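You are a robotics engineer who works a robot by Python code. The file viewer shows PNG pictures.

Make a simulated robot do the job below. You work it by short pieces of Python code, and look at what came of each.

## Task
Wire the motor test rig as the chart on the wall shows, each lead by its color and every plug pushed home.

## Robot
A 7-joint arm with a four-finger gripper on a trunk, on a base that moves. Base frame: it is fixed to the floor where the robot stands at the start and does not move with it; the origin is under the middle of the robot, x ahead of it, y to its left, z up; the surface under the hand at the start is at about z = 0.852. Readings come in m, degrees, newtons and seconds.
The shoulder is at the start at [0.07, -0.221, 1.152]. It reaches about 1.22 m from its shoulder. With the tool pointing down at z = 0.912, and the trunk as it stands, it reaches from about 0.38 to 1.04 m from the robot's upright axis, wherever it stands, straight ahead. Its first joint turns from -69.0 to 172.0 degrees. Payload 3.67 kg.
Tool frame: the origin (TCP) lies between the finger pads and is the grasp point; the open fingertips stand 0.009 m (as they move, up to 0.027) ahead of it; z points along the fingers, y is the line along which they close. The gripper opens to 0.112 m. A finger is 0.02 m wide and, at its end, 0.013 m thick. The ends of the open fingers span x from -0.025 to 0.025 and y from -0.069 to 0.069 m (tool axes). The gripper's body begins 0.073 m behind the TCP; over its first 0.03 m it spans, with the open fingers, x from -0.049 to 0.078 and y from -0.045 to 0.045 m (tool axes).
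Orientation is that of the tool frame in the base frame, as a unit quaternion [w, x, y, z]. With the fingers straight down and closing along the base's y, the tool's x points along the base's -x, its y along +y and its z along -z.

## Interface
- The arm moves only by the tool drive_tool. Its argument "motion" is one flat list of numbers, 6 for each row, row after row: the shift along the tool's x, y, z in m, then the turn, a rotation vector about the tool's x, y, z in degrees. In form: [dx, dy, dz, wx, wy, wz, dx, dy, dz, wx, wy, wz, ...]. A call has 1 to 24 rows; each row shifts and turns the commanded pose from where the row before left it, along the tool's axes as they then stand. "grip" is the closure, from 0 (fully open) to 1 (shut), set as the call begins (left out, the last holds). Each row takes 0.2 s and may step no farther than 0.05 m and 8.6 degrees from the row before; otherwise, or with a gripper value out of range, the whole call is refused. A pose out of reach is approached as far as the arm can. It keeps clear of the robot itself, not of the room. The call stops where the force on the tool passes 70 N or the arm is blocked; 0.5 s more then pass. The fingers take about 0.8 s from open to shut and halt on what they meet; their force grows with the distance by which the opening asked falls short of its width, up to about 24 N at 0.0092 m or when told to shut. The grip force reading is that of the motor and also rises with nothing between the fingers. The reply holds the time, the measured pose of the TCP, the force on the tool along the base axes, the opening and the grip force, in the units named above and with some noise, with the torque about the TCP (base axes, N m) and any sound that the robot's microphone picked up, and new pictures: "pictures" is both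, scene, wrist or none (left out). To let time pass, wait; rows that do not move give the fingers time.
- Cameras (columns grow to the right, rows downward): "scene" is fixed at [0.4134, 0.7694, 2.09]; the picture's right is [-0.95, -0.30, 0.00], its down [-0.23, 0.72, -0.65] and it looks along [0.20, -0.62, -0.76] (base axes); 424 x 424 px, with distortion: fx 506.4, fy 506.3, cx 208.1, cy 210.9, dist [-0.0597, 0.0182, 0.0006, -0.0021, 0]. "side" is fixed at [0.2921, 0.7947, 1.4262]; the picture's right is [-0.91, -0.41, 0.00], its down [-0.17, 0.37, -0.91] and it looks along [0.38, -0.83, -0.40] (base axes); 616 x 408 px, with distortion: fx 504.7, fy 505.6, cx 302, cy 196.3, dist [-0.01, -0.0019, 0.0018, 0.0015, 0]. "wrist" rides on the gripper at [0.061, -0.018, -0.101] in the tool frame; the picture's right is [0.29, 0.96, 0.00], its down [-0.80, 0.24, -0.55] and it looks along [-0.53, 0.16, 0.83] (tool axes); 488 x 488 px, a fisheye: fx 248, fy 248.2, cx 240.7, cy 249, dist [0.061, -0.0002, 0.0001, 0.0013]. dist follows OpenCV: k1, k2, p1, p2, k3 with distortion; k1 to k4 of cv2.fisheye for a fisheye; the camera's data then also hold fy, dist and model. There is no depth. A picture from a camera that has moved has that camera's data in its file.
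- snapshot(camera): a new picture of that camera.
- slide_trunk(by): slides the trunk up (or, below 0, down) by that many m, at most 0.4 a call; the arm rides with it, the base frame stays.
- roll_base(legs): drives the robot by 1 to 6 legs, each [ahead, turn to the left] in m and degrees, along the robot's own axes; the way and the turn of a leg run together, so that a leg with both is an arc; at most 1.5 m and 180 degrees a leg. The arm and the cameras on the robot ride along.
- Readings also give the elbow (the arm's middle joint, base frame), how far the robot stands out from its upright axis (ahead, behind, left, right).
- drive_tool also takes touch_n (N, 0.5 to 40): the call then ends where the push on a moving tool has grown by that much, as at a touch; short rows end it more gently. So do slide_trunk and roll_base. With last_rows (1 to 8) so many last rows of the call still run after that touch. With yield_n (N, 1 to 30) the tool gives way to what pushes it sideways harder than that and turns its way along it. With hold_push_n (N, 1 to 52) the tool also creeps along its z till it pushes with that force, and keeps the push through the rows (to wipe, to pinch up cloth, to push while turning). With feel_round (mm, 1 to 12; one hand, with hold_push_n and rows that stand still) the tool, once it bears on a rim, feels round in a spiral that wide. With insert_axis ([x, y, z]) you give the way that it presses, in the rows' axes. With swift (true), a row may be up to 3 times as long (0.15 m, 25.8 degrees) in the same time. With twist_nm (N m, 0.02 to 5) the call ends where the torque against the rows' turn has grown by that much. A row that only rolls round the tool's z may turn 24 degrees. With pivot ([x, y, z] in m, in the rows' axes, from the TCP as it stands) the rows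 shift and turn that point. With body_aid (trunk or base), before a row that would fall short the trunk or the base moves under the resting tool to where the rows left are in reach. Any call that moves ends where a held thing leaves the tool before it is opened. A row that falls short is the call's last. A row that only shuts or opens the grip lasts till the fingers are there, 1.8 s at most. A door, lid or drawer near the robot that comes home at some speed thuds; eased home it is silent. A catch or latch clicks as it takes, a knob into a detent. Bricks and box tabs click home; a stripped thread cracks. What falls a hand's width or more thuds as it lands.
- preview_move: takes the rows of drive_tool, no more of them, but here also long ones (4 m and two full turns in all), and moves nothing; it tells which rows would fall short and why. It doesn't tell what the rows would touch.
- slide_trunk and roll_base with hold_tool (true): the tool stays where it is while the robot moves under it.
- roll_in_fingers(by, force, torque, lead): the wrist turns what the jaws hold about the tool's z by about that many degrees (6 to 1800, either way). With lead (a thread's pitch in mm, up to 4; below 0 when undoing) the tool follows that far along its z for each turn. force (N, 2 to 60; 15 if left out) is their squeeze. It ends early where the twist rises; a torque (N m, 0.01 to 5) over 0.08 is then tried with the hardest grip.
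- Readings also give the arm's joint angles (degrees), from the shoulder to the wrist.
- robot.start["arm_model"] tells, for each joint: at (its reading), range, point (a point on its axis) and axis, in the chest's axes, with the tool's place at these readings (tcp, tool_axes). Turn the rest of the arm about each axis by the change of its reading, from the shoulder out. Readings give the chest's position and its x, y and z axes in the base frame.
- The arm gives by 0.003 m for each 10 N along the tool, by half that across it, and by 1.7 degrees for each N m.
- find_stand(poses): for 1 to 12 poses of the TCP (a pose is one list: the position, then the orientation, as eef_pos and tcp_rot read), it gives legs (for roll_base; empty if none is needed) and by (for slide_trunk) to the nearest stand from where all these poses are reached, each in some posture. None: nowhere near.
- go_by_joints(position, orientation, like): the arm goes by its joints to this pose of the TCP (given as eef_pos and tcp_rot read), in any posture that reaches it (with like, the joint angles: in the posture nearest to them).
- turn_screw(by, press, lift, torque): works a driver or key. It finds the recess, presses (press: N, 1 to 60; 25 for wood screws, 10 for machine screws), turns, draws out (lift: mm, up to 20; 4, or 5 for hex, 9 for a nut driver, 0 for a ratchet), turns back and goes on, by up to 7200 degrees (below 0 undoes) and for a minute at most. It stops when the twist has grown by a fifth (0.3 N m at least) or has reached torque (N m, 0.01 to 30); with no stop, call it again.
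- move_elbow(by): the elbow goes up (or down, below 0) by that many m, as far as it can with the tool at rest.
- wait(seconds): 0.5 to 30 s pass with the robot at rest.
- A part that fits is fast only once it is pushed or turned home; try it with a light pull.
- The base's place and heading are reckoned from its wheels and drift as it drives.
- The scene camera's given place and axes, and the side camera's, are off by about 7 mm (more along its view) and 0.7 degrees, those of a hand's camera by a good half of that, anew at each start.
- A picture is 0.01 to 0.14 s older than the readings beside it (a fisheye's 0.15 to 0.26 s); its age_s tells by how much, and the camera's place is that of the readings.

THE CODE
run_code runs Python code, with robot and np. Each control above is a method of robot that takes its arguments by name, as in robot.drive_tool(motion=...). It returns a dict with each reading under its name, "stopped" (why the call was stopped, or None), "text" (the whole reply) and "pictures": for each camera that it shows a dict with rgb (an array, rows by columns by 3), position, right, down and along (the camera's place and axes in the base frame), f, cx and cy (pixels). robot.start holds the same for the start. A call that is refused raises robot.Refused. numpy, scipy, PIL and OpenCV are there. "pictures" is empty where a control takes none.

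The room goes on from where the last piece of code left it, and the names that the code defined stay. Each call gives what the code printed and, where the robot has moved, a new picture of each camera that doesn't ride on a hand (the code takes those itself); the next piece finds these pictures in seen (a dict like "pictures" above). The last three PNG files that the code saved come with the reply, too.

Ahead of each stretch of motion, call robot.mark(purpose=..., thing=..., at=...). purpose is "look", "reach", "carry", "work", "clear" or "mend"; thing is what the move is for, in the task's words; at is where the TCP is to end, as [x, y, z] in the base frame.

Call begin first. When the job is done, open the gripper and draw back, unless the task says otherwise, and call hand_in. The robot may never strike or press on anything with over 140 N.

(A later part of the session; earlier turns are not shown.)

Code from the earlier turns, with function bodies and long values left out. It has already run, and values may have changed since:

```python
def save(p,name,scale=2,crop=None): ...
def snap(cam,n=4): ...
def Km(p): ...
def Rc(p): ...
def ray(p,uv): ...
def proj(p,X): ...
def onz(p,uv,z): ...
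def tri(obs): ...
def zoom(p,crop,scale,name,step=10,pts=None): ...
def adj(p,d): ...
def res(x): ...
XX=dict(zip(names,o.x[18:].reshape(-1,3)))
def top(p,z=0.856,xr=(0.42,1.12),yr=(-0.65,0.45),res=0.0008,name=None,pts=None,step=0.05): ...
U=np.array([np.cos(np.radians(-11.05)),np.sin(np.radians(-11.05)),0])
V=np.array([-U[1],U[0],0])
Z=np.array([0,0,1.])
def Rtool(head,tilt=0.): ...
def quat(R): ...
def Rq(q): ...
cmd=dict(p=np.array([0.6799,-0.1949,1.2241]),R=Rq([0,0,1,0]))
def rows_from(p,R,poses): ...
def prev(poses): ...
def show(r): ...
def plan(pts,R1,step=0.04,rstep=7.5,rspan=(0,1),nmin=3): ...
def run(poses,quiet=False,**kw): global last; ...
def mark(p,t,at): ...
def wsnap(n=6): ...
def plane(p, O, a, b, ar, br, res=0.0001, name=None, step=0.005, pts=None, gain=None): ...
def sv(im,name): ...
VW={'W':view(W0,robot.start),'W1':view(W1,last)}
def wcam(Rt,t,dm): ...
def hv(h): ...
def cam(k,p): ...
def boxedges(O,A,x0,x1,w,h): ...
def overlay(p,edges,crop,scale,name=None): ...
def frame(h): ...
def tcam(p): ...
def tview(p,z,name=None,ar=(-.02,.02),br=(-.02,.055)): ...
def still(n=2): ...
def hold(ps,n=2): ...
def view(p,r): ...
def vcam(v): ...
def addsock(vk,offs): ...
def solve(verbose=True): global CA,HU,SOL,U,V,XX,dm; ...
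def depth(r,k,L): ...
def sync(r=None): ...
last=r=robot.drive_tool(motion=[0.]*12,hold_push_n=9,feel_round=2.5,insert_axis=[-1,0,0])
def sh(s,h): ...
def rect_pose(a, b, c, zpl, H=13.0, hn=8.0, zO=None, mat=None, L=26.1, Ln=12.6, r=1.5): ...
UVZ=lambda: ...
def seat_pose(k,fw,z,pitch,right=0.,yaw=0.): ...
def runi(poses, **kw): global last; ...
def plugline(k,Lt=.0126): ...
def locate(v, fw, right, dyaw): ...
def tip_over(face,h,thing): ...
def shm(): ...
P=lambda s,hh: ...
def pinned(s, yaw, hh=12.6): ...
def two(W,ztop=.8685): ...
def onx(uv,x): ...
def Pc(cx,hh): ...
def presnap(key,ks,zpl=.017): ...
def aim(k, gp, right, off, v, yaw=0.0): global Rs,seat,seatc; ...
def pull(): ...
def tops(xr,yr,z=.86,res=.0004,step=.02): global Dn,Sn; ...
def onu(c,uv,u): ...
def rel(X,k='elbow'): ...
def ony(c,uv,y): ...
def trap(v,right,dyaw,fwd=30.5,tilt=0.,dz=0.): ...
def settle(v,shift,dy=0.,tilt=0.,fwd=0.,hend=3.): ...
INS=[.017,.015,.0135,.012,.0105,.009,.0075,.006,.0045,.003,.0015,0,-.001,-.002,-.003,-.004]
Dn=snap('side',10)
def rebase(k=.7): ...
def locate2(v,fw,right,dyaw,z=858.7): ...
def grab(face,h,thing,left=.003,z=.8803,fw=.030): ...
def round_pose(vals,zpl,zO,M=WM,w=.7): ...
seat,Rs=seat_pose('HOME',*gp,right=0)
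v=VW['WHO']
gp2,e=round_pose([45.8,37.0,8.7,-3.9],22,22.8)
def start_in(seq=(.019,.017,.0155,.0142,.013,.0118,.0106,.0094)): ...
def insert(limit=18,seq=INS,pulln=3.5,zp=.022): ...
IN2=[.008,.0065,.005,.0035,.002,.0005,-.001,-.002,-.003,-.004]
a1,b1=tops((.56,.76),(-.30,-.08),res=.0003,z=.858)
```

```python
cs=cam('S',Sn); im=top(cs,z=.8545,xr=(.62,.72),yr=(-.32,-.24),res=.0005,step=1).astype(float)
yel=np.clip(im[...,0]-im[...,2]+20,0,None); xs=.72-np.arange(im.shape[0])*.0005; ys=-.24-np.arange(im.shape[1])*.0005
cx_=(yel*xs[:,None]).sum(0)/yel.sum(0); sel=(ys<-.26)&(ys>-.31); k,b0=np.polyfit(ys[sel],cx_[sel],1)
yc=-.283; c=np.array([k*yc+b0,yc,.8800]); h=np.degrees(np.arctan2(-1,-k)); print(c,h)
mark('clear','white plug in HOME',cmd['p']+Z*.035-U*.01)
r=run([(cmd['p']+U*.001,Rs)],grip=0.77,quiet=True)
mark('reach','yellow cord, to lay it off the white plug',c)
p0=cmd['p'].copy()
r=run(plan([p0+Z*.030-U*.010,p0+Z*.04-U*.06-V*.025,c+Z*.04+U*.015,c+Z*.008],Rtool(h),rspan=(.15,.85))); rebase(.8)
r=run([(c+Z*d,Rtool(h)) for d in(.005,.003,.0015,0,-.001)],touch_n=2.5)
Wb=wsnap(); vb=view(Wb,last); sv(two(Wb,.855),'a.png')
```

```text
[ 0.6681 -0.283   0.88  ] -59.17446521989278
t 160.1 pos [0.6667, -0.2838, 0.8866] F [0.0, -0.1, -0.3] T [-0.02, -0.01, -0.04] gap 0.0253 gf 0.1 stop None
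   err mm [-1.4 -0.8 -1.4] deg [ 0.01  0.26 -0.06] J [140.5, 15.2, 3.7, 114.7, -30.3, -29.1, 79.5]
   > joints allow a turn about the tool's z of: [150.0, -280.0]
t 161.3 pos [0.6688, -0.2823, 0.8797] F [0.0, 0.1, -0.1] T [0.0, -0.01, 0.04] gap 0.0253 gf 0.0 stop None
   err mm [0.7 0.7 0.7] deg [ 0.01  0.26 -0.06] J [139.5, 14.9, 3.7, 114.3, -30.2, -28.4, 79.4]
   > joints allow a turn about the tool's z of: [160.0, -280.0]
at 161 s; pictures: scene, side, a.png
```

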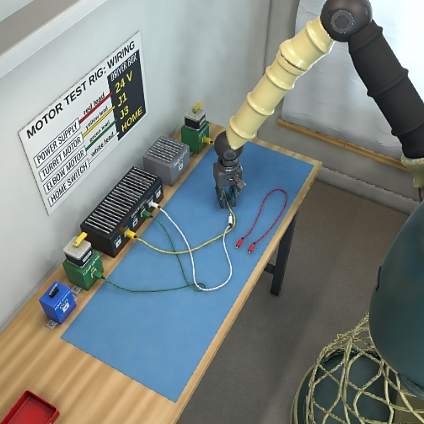

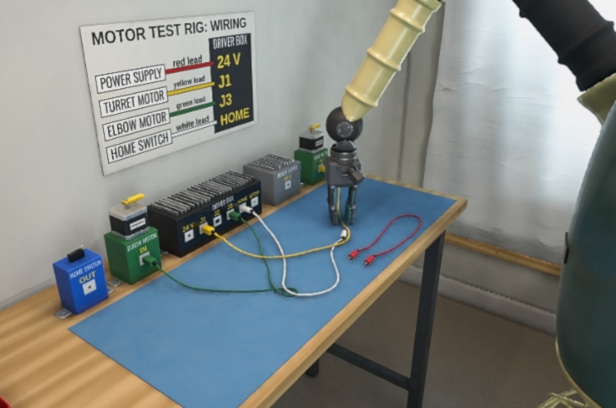

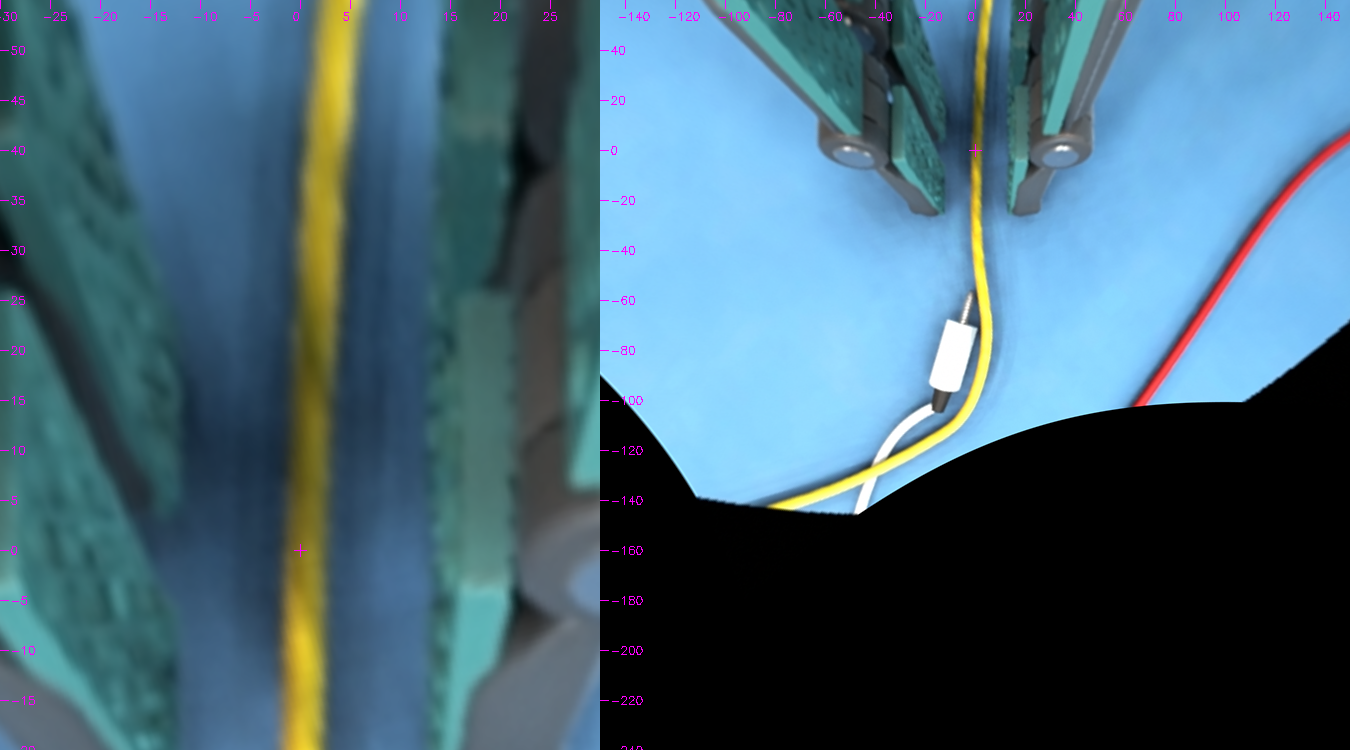

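```python
r=run([(cmd['p']-Z*.0008,cmd['R'])]*2,grip=1.0)
if .002<r['finger_gap']<.008:
    g=np.array([.720,-.332,.884]); mark('carry','yellow cord, off the white plug',g)
    p0=cmd['p'].copy()
    r=run(plan([p0+[.003,0,.045],p0+[.025,-.018,.068],g+[-.004,.004,.04],g],Rtool(-92),step=.025,rspan=(.2,.8)))
    Wb=wsnap(); vb=view(Wb,last); sv(two(Wb,.855),'a.png')
```

```text
t 162.3 pos [0.6687, -0.2815, 0.8786] F [0.4, 1.8, 2.2] T [-0.01, -0.01, -0.03] gap 0.0036 gf 23.7 stop None
   err mm [0.6 1.5 0.4] deg [ 0.11  0.2  -0.  ] J [139.4, 14.9, 3.7, 114.3, -30.2, -28.3, 79.4]
   > joints allow a turn about the tool's z of: [160.0, -280.0]
t 164.7 pos [0.721, -0.3343, 0.8841] F [0.6, 0.0, 0.0] T [0.01, 0.0, 0.01] gap 0.0036 gf 23.7 stop None
   err mm [ 1.  -2.3  0.1] deg [-0.   -0.16  0.06] J [137.3, 13.5, -1.4, 105.9, -17.2, -31.6, 96.5]
   > joints allow a turn about the tool's z of: [130.0, -310.0]
at 165 s; pictures: scene, side, a.png
```

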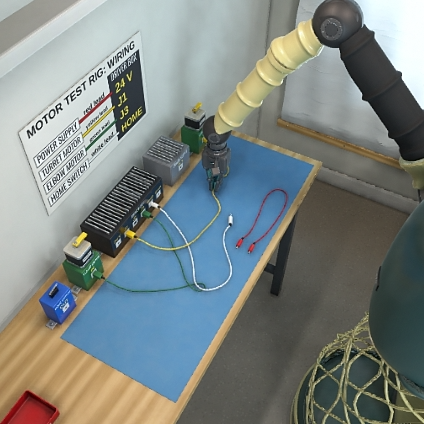

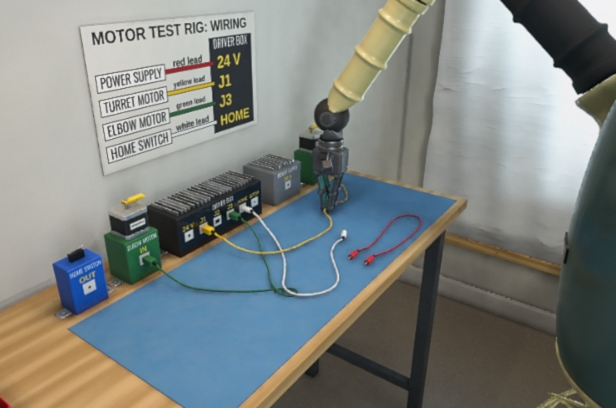

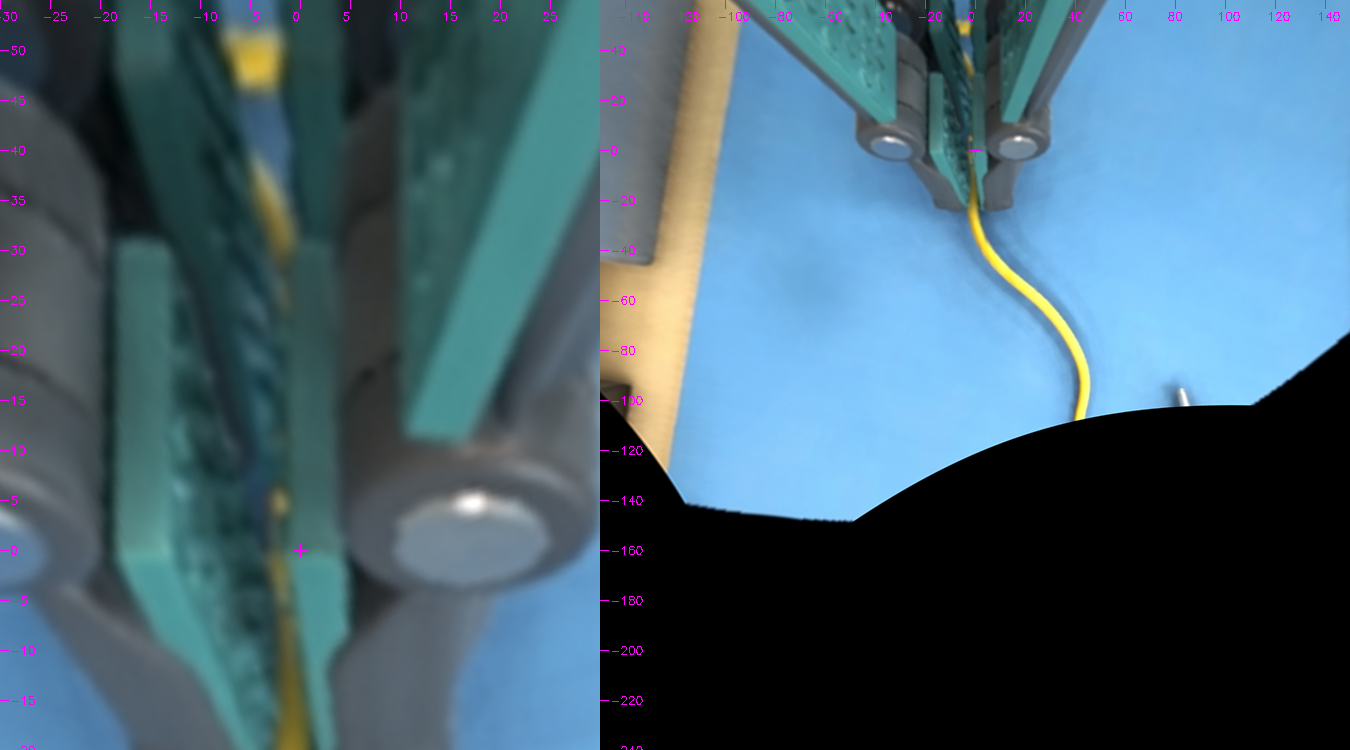

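```python
h=-75.5; f=hv(h); l=np.cross(Z,f); face=np.array([.6312,-.192,.859])+f*.0305; g=face-f*.030+l*.002; g[2]=.908
mark('clear','yellow cord',cmd['p']+Z*.03)
r=run(still(1),grip=0.72,quiet=True); rebase(.5)
mark('reach','white lead, second plug',g)
p0=cmd['p'].copy()
r=run(hold(plan([p0+[-.003,.004,.03],(p0+g)/2*[1,1,0]+[0,0,.935],g],Rtool(h),step=.035,rspan=(.15,.9))))
Wb=wsnap(); vb=view(Wb,last); sv(two(Wb,.8587),'a.png'); Sn=snap('scene',10); sv(top(cam('S',Sn)),'c.png')
```

```text
t 167.3 pos [0.6349, -0.1918, 0.9084] F [-0.1, -0.3, 0.0] T [0.0, -0.02, -0.01] gap 0.0314 gf 0.0 stop None
   err mm [1.6 0.2 0.4] deg [-0.02  0.16 -0.28] J [143.9, 5.2, 7.1, 119.8, -19.3, -26.1, 95.9]
   > mean force: [0.08, -0.13, -0.49]
   > joints allow a turn about the tool's z of: [110.0, -310.0]
at 167 s; pictures: scene, side, a.png, c.png
```

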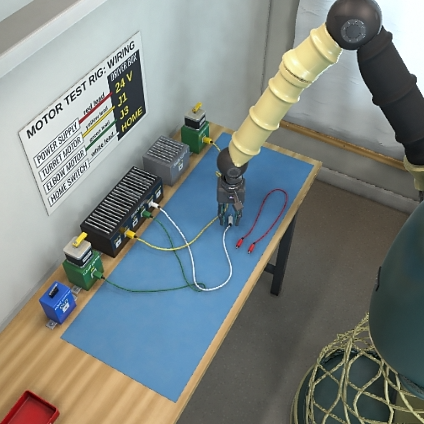

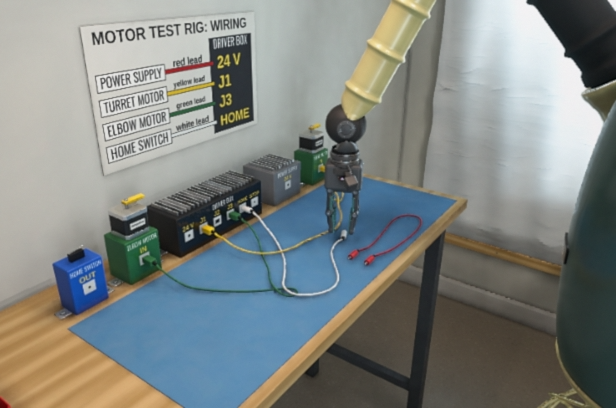

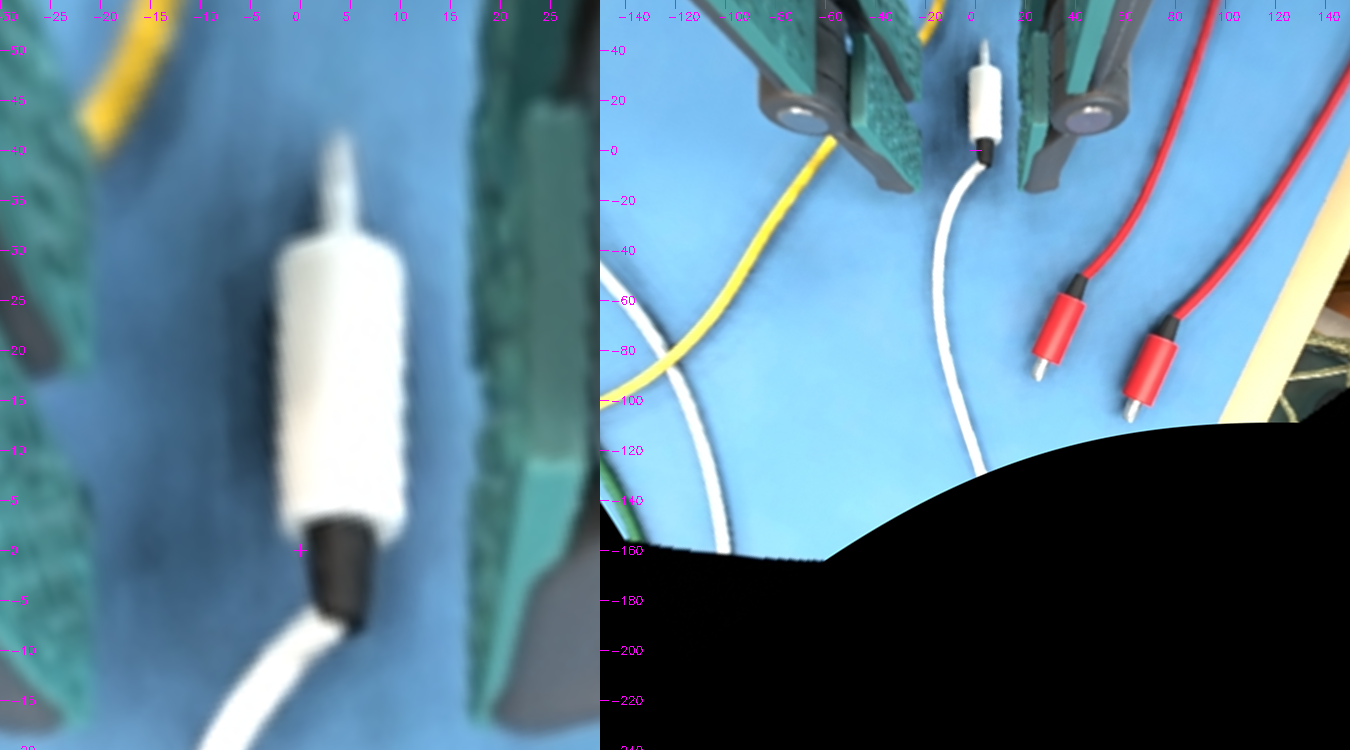

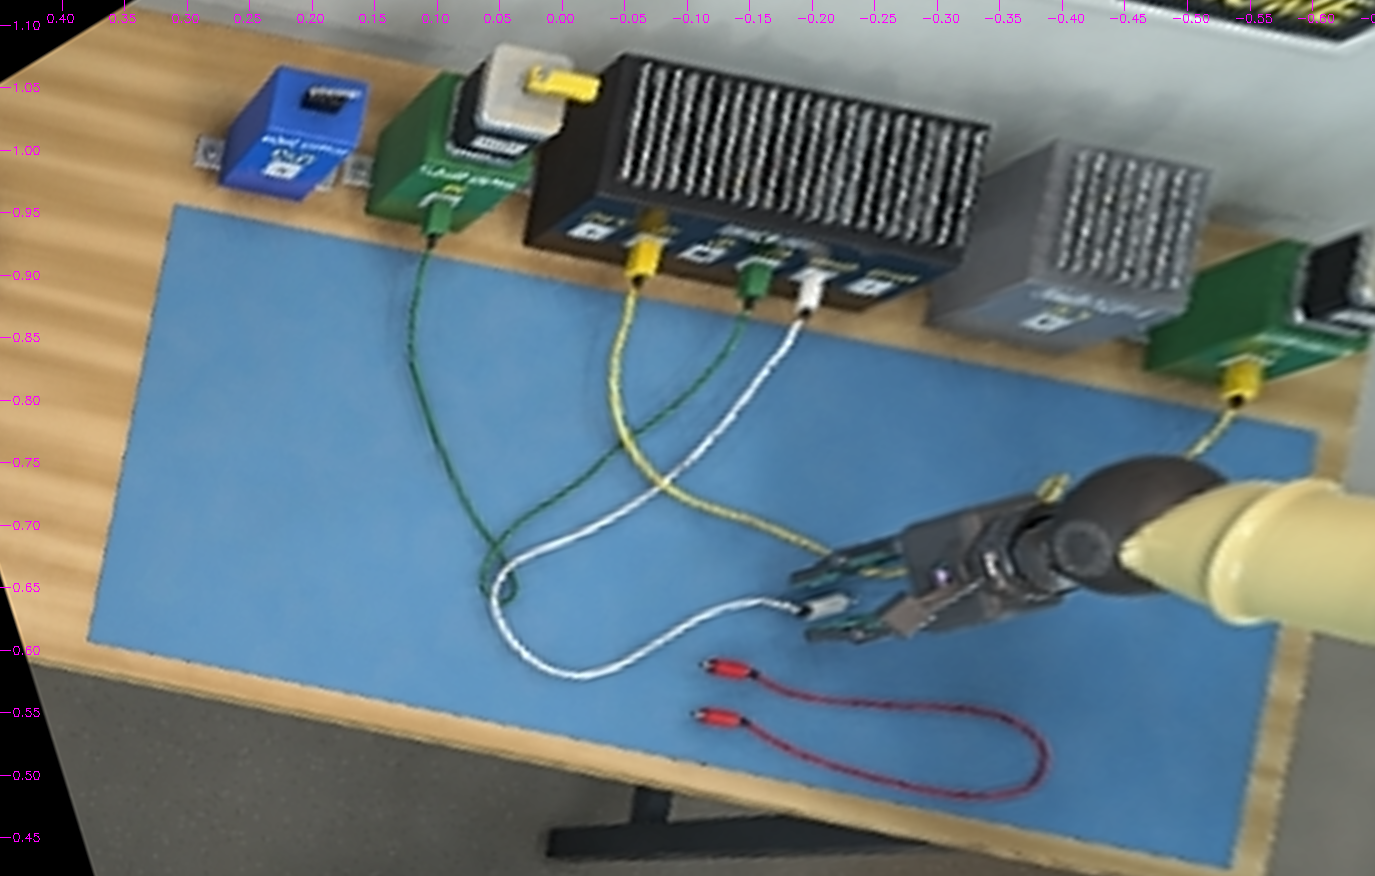

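```python
WH2,vH2=Wb,vb
face,h=locate2(vb,28.4,4.0,.6)
Wb,vb=grab(face,h,'white lead, second plug',left=.0035,fw=.028)
```

```text
t 168.3 pos [0.633, -0.1913, 0.8809] F [1.0, 0.3, -0.4] T [-0.01, 0.02, -0.01] gap 0.0314 gf 0.2 stop None
   err mm [-1.   1.3  0.6] deg [-0.13  0.39 -0.16] J [141.0, 4.5, 6.6, 119.6, -19.4, -23.4, 95.5]
   > joints allow a turn about the tool's z of: [120.0, -310.0]
t 169.6 pos [0.633, -0.1915, 0.8809] F [0.6, 0.9, 0.4] T [0.0, 0.0, 0.0] gap 0.0121 gf 23.8 stop None
   err mm [-1.   1.1  0.6] deg [-0.04  0.32 -0.16] J [141.0, 4.5, 6.6, 119.6, -19.4, -23.4, 95.4]
   > mean force: [0.25, 0.49, 0.25]
   > joints allow a turn about the tool's z of: [120.0, -310.0]
axis plane 0.022199999999999998
at 170 s; pictures: scene, side, a.png
```

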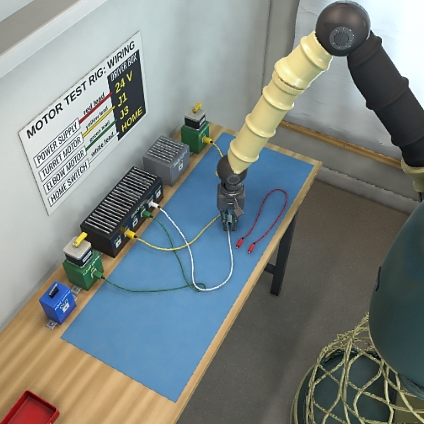

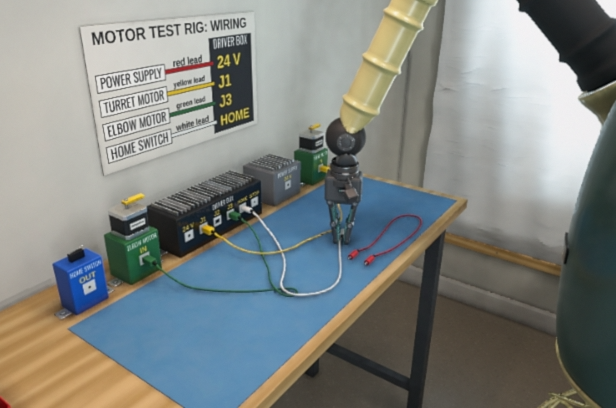

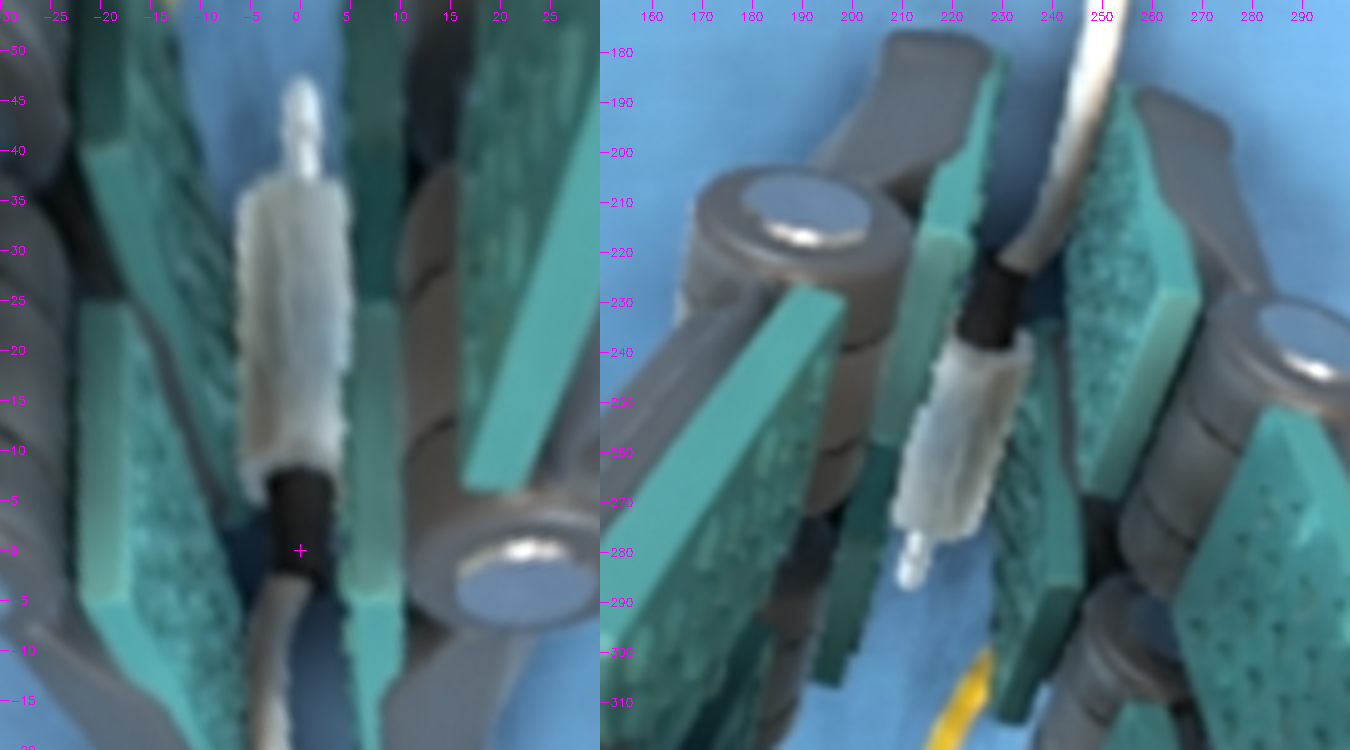

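```python
gp,e=round_pose([47.3,37.6,8.3,-3.7],22,22.4); print(gp,e)
rebase(.5)
seat,Rs=seat_pose('home_sw',*gp,right=.2); seat=seat+V*.001
mark('carry','white lead into the home switch',seat)
p0=cmd['p'].copy()
ps=plan([p0+[.008,.008,.04],[.70,-.08,.955],[.78,.10,.955],seat-U*.062-V*.03+Z*.014,seat-U*.022],Rs,step=.036,rspan=(.03,.6))
print(len(ps),robot.preview_move(motion=rows_from(cmd['p'],cmd['R'],ps[:24]))['text'])
r=run(hold(ps))
W9=presnap('WHS',('home_sw','elbow'),zpl=.022)
```

```text
[33.76 22.51  0.41] [-0.03  0.15  0.17 -0.29  0.08]
21 every row is in reach
t 174.6 pos [0.9115, 0.2526, 0.9158] F [-1.0, 0.5, -0.4] T [-0.02, -0.01, -0.01] gap 0.0121 gf 24.0 stop None
   err mm [-0.3 -0.8 -1.8] deg [-0.35  0.32 -0.04] J [106.6, -19.8, 34.4, 38.5, -28.9, -72.1, 50.2]
   > mean force: [-0.17, -0.11, 0.21]
   > joints allow a turn about the tool's z of: [120.0, -230.0]
at 175 s; pictures: scene, side, a.png
```

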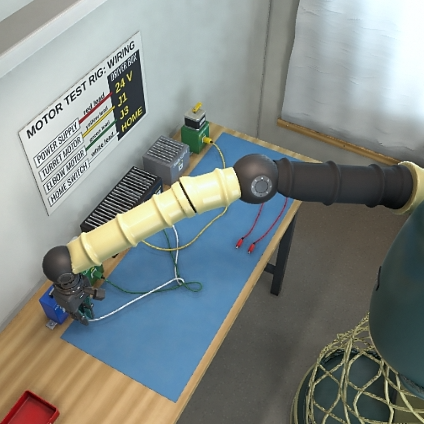

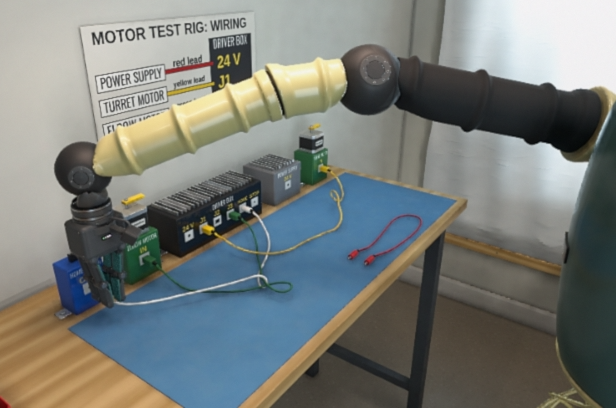

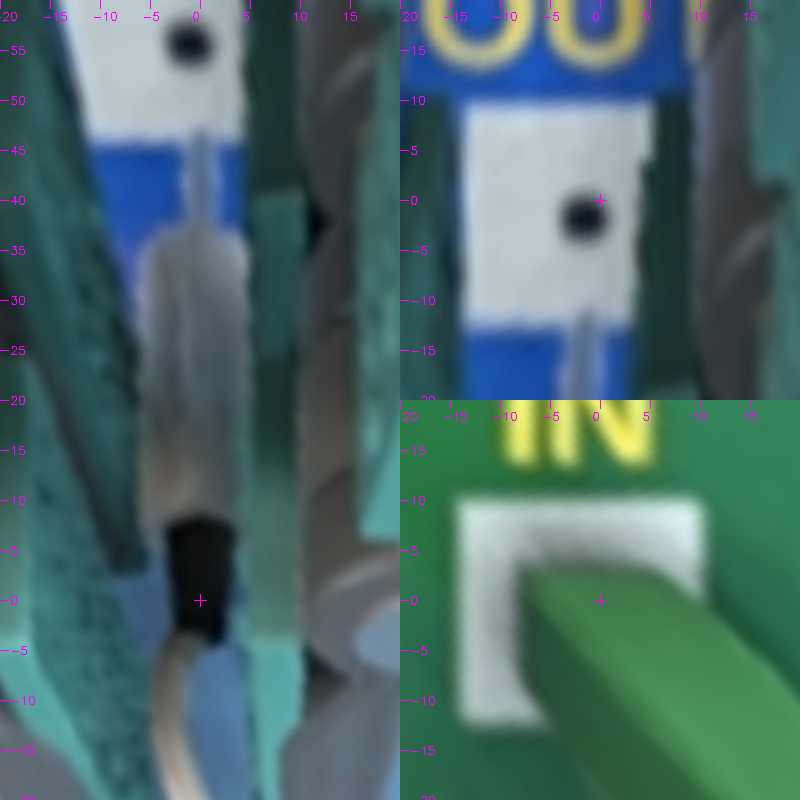

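```python
v=VW['WHS']; gp2,e=round_pose([47.0,37.4,8.3,-4.1],22,22.4)
print(gp2,e)
aim('home_sw',gp2,.1,(-1.6,-1.2),v)
print(seat,cmd['p'])
mark('work','white plug into the home switch',seat)
r=start_in()
print(r['text'] if isinstance(r,dict) else r)
```

```text
[33.45 22.45  0.12] [-0.04  0.11  0.   -0.08  0.03]
track err uvz [-0.2 -0.6 -1.6]
[0.9337 0.2495 0.9162] [0.9118 0.2534 0.9176]
t 176.5 pos [0.924, 0.2527, 0.9153] F [-3.0, -0.5, 1.3] T [-0.04, 0.02, 0.0] gap 0.0121 gf 23.5 stop None
   err mm [-0.7  1.  -2. ] deg [-0.    0.11 -0.04] J [104.6, -20.5, 33.9, 34.4, -29.0, -73.6, 48.9]
   > joints allow a turn about the tool's z of: [120.0, -220.0]
   vs seat uvz mm [-10.1   1.2  -0.9] F uvz [-2.8 -1.1  1.3]
time_s: 176.5
eef_pos: [0.924, 0.2527, 0.9153]
tcp_rot: [-0.002, 0.098, 0.995, 0.0]
ft_force: [-3.0, -0.5, 1.3]
wrist_torque: [-0.04, 0.02, 0.0]
finger_gap: 0.0121
grasp_force: 23.5
joint angles: [104.6, -20.5, 33.9, 34.4, -29.0, -73.6, 48.9]
elbow: [0.5398, -0.0195, 1.2425]
joints allow a turn about the tool's z of: [120.0, -220.0]
trunk travel left (down, up): [-0.599, 0.241]
robot x, y, heading: [-0.0013, -0.0021, 0.1]
stands out: [0.987, 0.28, 0.314, 0.308]
chest position: [-0.0007, -0.0001, 1.1506]
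chest axes: [[1.0, 0.0001, 0.0001], [-0.0001, 1.0, 0.0], [-0.0001, 0.0, 1.0]]
at 177 s; pictures: scene, side
```

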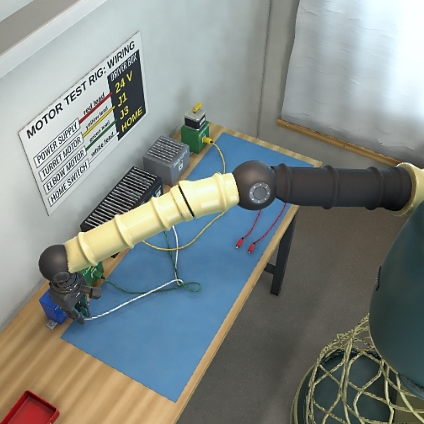

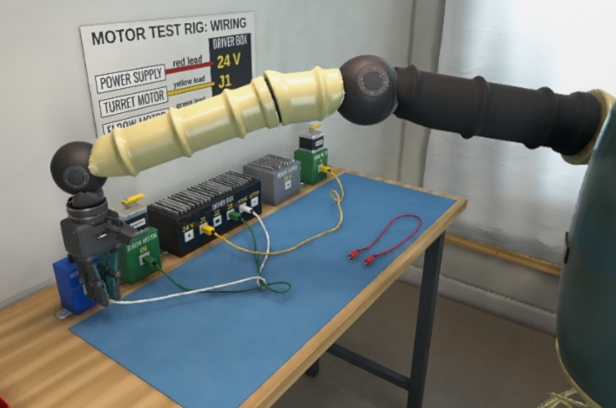

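```python
W=wsnap()
from PIL import Image
im=Image.fromarray(W['rgb']).crop((140,150,340,350)).resize((800,800),Image.LANCZOS); im.save('w.png')
print(IN2)
```

```text
[0.008, 0.0065, 0.005, 0.0035, 0.002, 0.0005, -0.001, -0.002, -0.003, -0.004]
at 177 s; pictures: w.png
```

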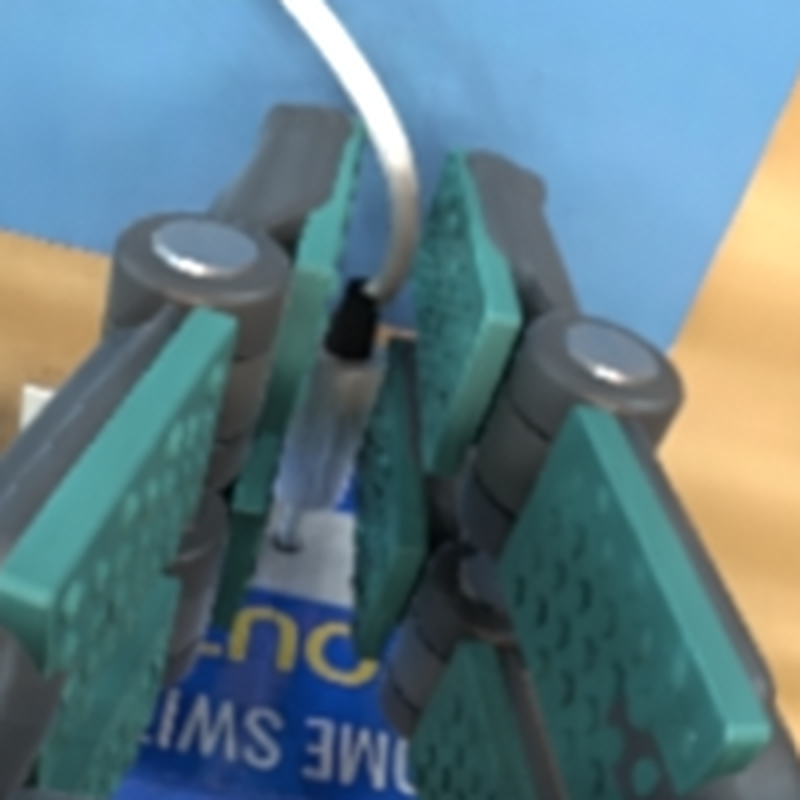

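```python
r=insert(seq=IN2,pulln=2.5)
```

```text
t 178.9 pos [0.9357, 0.2482, 0.9145] F [-9.3, 0.3, 3.9] T [-0.07, 0.05, -0.07] gap 0.0121 gf 23.4 stop None
   err mm [-2.1 -0.9 -2.8] deg [ 0.01  0.22 -0.16] J [101.9, -21.6, 33.3, 28.3, -29.0, -76.6, 47.0]
   > joints allow a turn about the tool's z of: [120.0, -220.0]
   > heard: snap
   vs seat uvz mm [ 2.2 -0.9 -1.7] F uvz [-9.2 -1.5  3.9]
t 179.9 pos [0.9357, 0.2481, 0.9142] F [3.2, -0.7, 2.4] T [-0.03, -0.13, -0.05] gap 0.0121 gf 24.0 stop None
   err mm [ 2.4 -1.9 -3.1] deg [-0.03 -0.23 -0.04] J [102.7, -21.3, 33.3, 30.0, -29.1, -75.4, 47.4]
   > mean force: [1.92, -0.59, 2.46]
   > joints allow a turn about the tool's z of: [120.0, -220.0]
   vs seat uvz mm [ 2.2 -1.  -2. ] F uvz [ 3.3 -0.1  2.4]
at 180 s; pictures: scene, side, a.png
```

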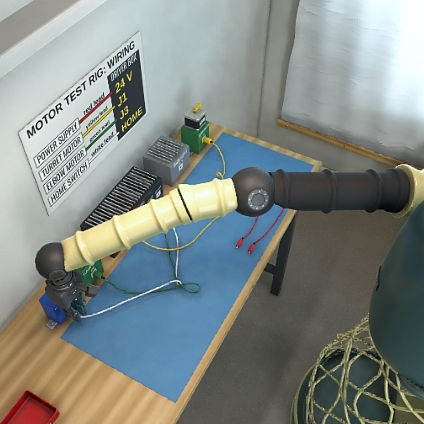

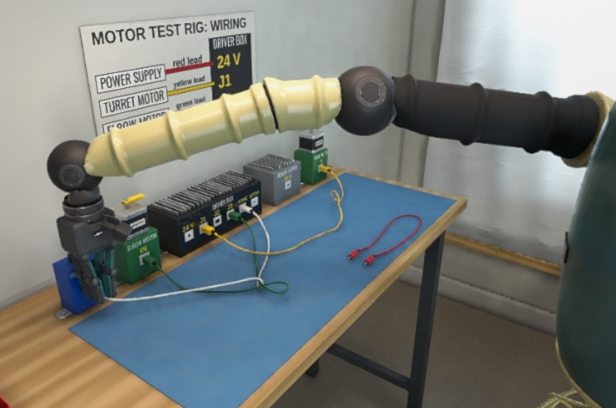

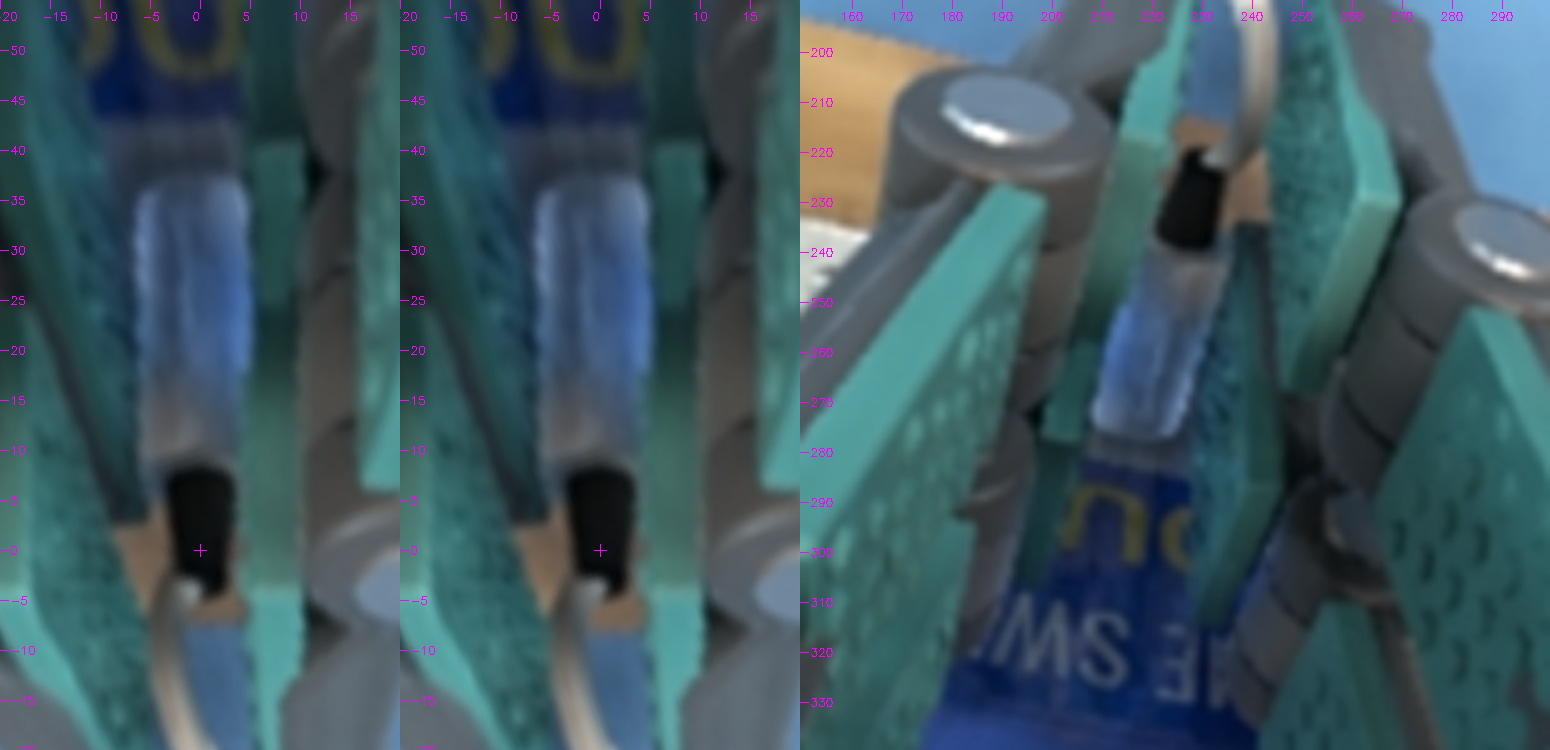

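```python
o=tops((.46,.66),(-.22,-.04),.8587,.00025)
print(plugline('R1'),plugline('R2'))
print({k:v.round(4) for k,v in XX.items()})
```

```text
(array([ 0.5867, -0.1196,  0.8594]), np.float64(80.62039399972558)) (array([ 0.5476, -0.1131,  0.8591]), np.float64(80.47459457793263))
{'home_sw': array([0.9661, 0.2414, 0.8949]), 'elbow': array([0.9419, 0.1191, 0.8949]), '24V': array([0.9186, 0.002 , 0.8948]), 'J1': array([ 0.9102, -0.041 ,  0.8949]), 'J2': array([ 0.9017, -0.0842,  0.8949]), 'J3': array([ 0.893 , -0.1273,  0.8949]), 'HOME': array([ 0.8845, -0.1705,  0.8949]), 'ESTOP': array([ 0.8759, -0.2138,  0.8949]), 'psu': array([ 0.8488, -0.3507,  0.8949]), 'turret': array([ 0.8178, -0.5073,  0.8949]), 'R1_back': array([ 0.5817, -0.1496,  0.8594]), 'R1_tip': array([ 0.5884, -0.1096,  0.8598]), 'R2_back': array([ 0.5425, -0.1432,  0.8591]), 'R2_tip': array([ 0.5493, -0.1031,  0.8592]), 'W1_back': array([ 0.6681, -0.181 ,  0.861 ]), 'W1_tip': array([ 0.68  , -0.2242,  0.8583]), 'W2_back': array([ 0.63  , -0.1909,  0.8588]), 'W2_tip': array([ 0.6402, -0.2343,  0.8591]), 'Y1_back': array([ 0.7086, -0.0507,  0.8613]), 'Y1_tip': array([ 0.7171, -0.094 ,  0.8611]), 'Y2_back': array([ 0.6696, -0.0571,  0.8616]), 'Y2_tip': array([ 0.6784, -0.1007,  0.8603]), 'G1_back': array([0.7827, 0.2588, 0.8602]), 'G1_tip': array([0.805 , 0.2942, 0.8611]), 'G2_back': array([0.7484, 0.2796, 0.8608]), 'G2_tip': array([0.771 , 0.3147, 0.8613]), 'xGW': array([0.6429, 0.0306, 0.8529]), 'xGY': array([0.667 , 0.0655, 0.8532])}
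at 180 s; pictures: none, as the robot has not moved
```

```python
sv(np.hstack(o),'a.png')
o2=tops((.42,1.0),(-.6,.3),.855,.001,step=.05)
sv(np.hstack(o2),'b.png')
```

```text
at 180 s; pictures: a.png, b.png
```

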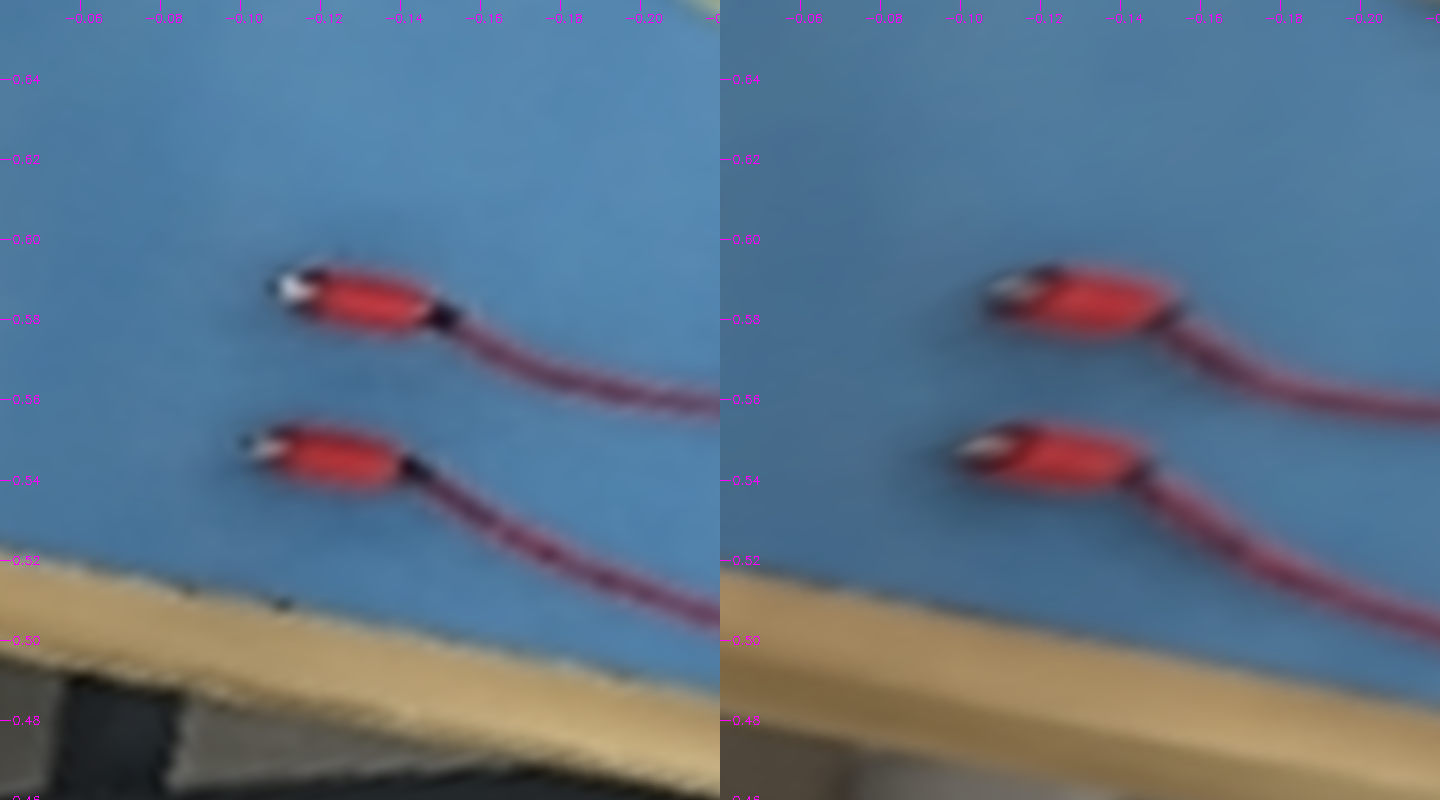

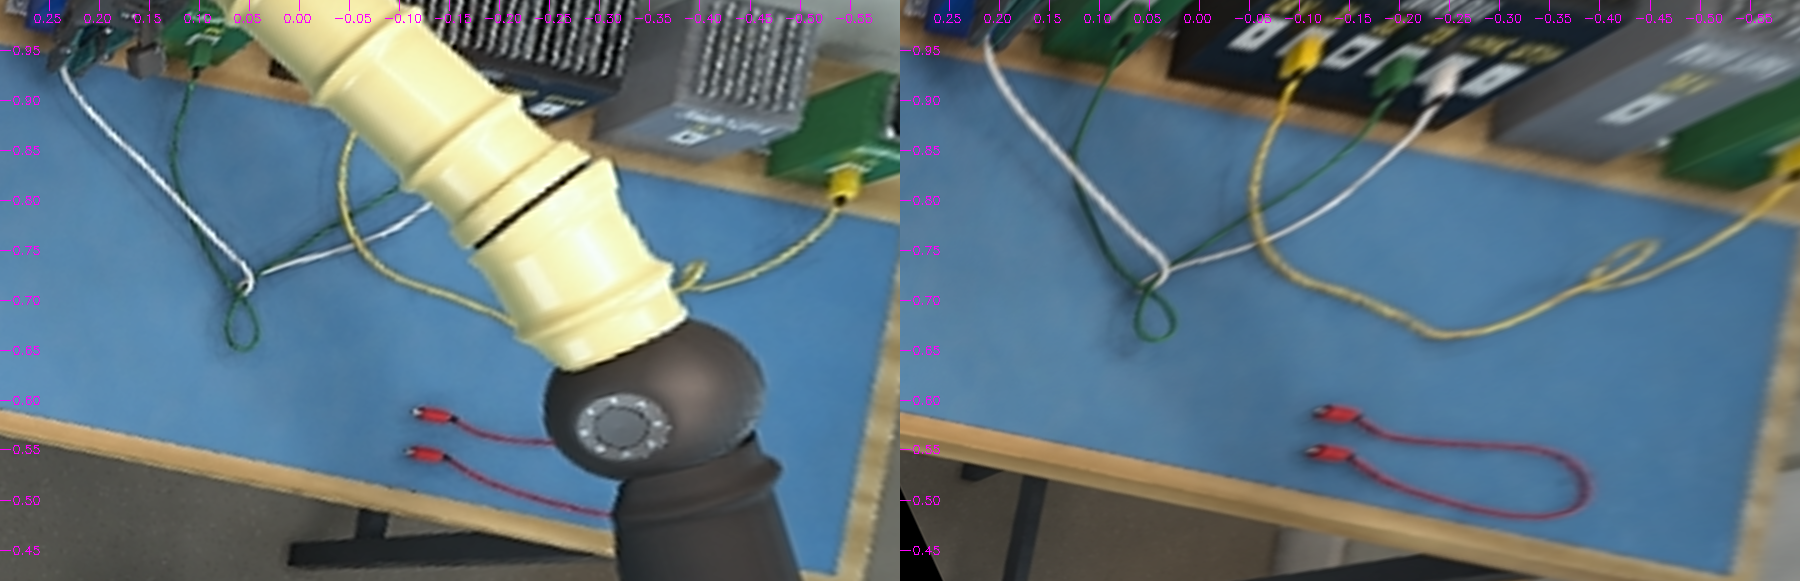

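```python
p0=np.array(last['eef_pos'])
mark('clear','white plug in the home switch',p0+Z*.033-U*.012)
r=run([(cmd['p']+U*.002-Z*.001,Rs)],grip=0.72)
face,h=plugline('R1'); f=hv(h); l=np.cross(Z,f); hov=face-f*.028+l*.0035; hov[2]=.908
mark('reach','red plug for the power supply',hov)
r=run(hold(plan([p0+Z*.033-U*.012,np.array([.87,.215,.985]),np.array([.72,.03,.99]),hov+np.array([.008,.01,.045]),hov],Rtool(h),step=.045,rspan=(.12,.88))))
W=wsnap(); VW['R1h']=view(W,last); sv(two(W,.8587),'a.png')
```

```text
t 180.7 pos [0.9364, 0.2505, 0.9122] F [-0.3, 0.7, -0.5] T [-0.01, 0.03, 0.0] gap 0.0312 gf 0.2 stop None
   err mm [ 1.1  0.9 -4.1] deg [-0.22  0.25 -0.16] J [102.0, -21.6, 33.2, 28.5, -29.0, -76.4, 47.0]
   > joints allow a turn about the tool's z of: [120.0, -220.0]
t 185.7 pos [0.578, -0.1466, 0.9072] F [0.3, 0.1, 1.0] T [-0.01, -0.01, -0.02] gap 0.0312 gf 0.0 stop None
   err mm [-0.7  0.  -0.8] deg [ 0.01  0.16 -0.28] J [134.6, 29.9, 32.6, 126.7, -70.2, -46.2, -11.6]
   > mean force: [0.31, 0.05, -0.46]
   > joints allow a turn about the tool's z of: [270.0, -160.0]
at 186 s; pictures: scene, side, a.png
```

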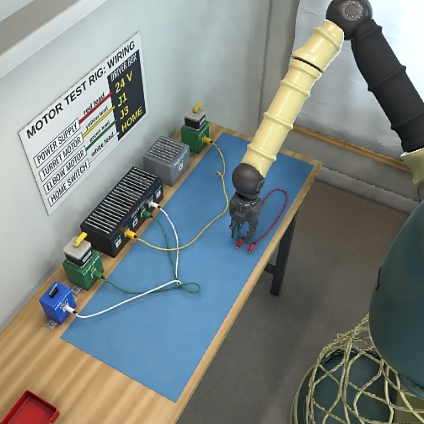

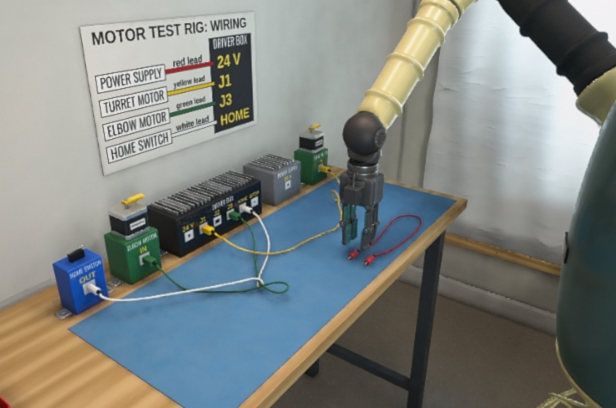

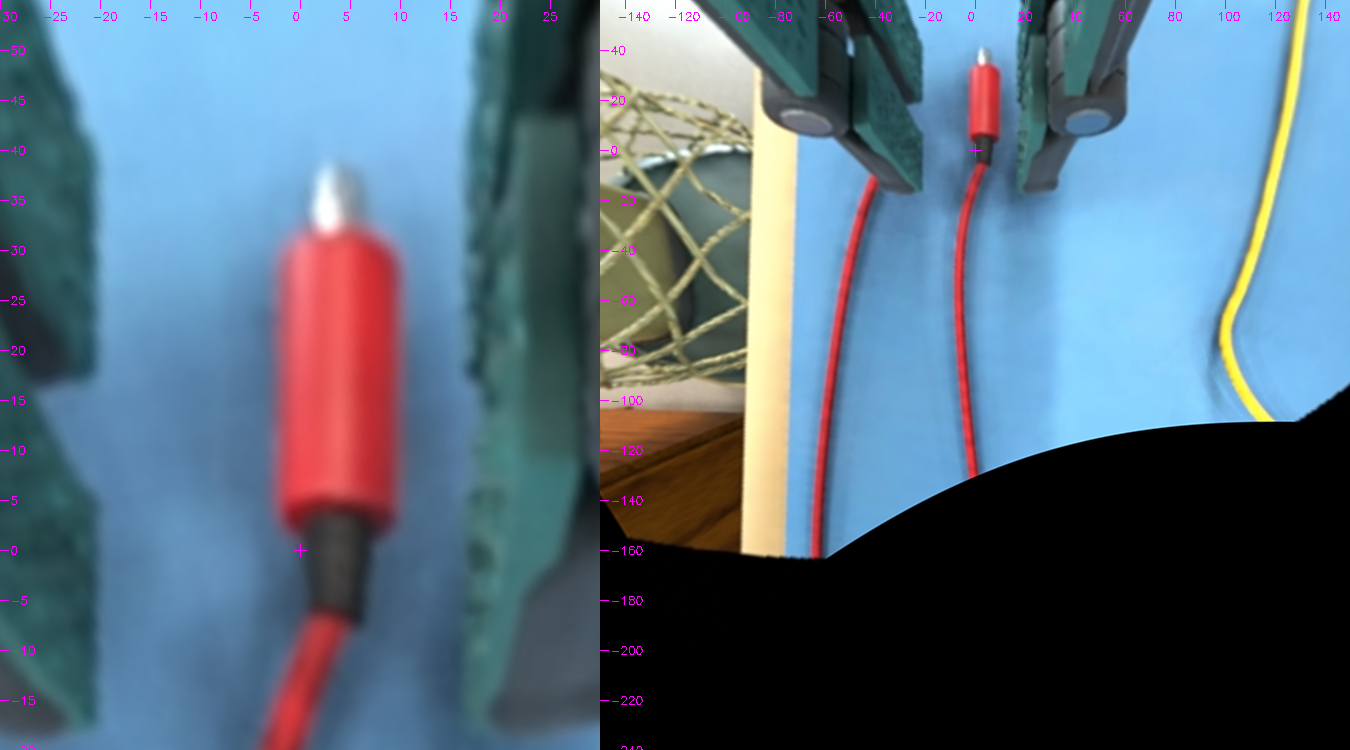

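```python
RM=np.array([[8.0,2.0],[-.3,5.6],[-26.9,3.4],[-36.2,-2.3]])
print(round_pose([38.7,32.7,4.2,-7.5],48.5,48.7,M=RM))
face,h=locate2(VW['R1h'],29.5,3.5,.7); print(face,h)
W,v=grab(face,h,'red plug for the power supply',left=.0035,fw=.028)
```

```text
(array([29.47, 48.74, -0.62]), array([-0.03,  0.09,  0.03, -0.1 ,  0.03]))
[ 0.5864 -0.1181  0.8587] 81.0880038880144
t 186.6 pos [0.5803, -0.1445, 0.8813] F [0.1, 0.6, 0.1] T [0.02, 0.04, -0.01] gap 0.0312 gf 0.2 stop None
   err mm [1.7 0.7 1. ] deg [-0.06  0.25 -0.26] J [132.2, 28.8, 31.8, 126.3, -72.9, -44.2, -10.1]
   > joints allow a turn about the tool's z of: [270.0, -160.0]
t 187.7 pos [0.5804, -0.1447, 0.8813] F [0.7, -0.8, -0.4] T [-0.03, -0.01, 0.0] gap 0.0125 gf 24.1 stop None
   err mm [1.8 0.5 1. ] deg [ 0.01  0.16 -0.26] J [132.2, 28.9, 31.8, 126.3, -72.9, -44.1, -10.1]
   > mean force: [-0.04, -0.33, -0.03]
   > joints allow a turn about the tool's z of: [270.0, -160.0]
axis plane 0.022599999999999953
at 188 s; pictures: scene, side, a.png
```

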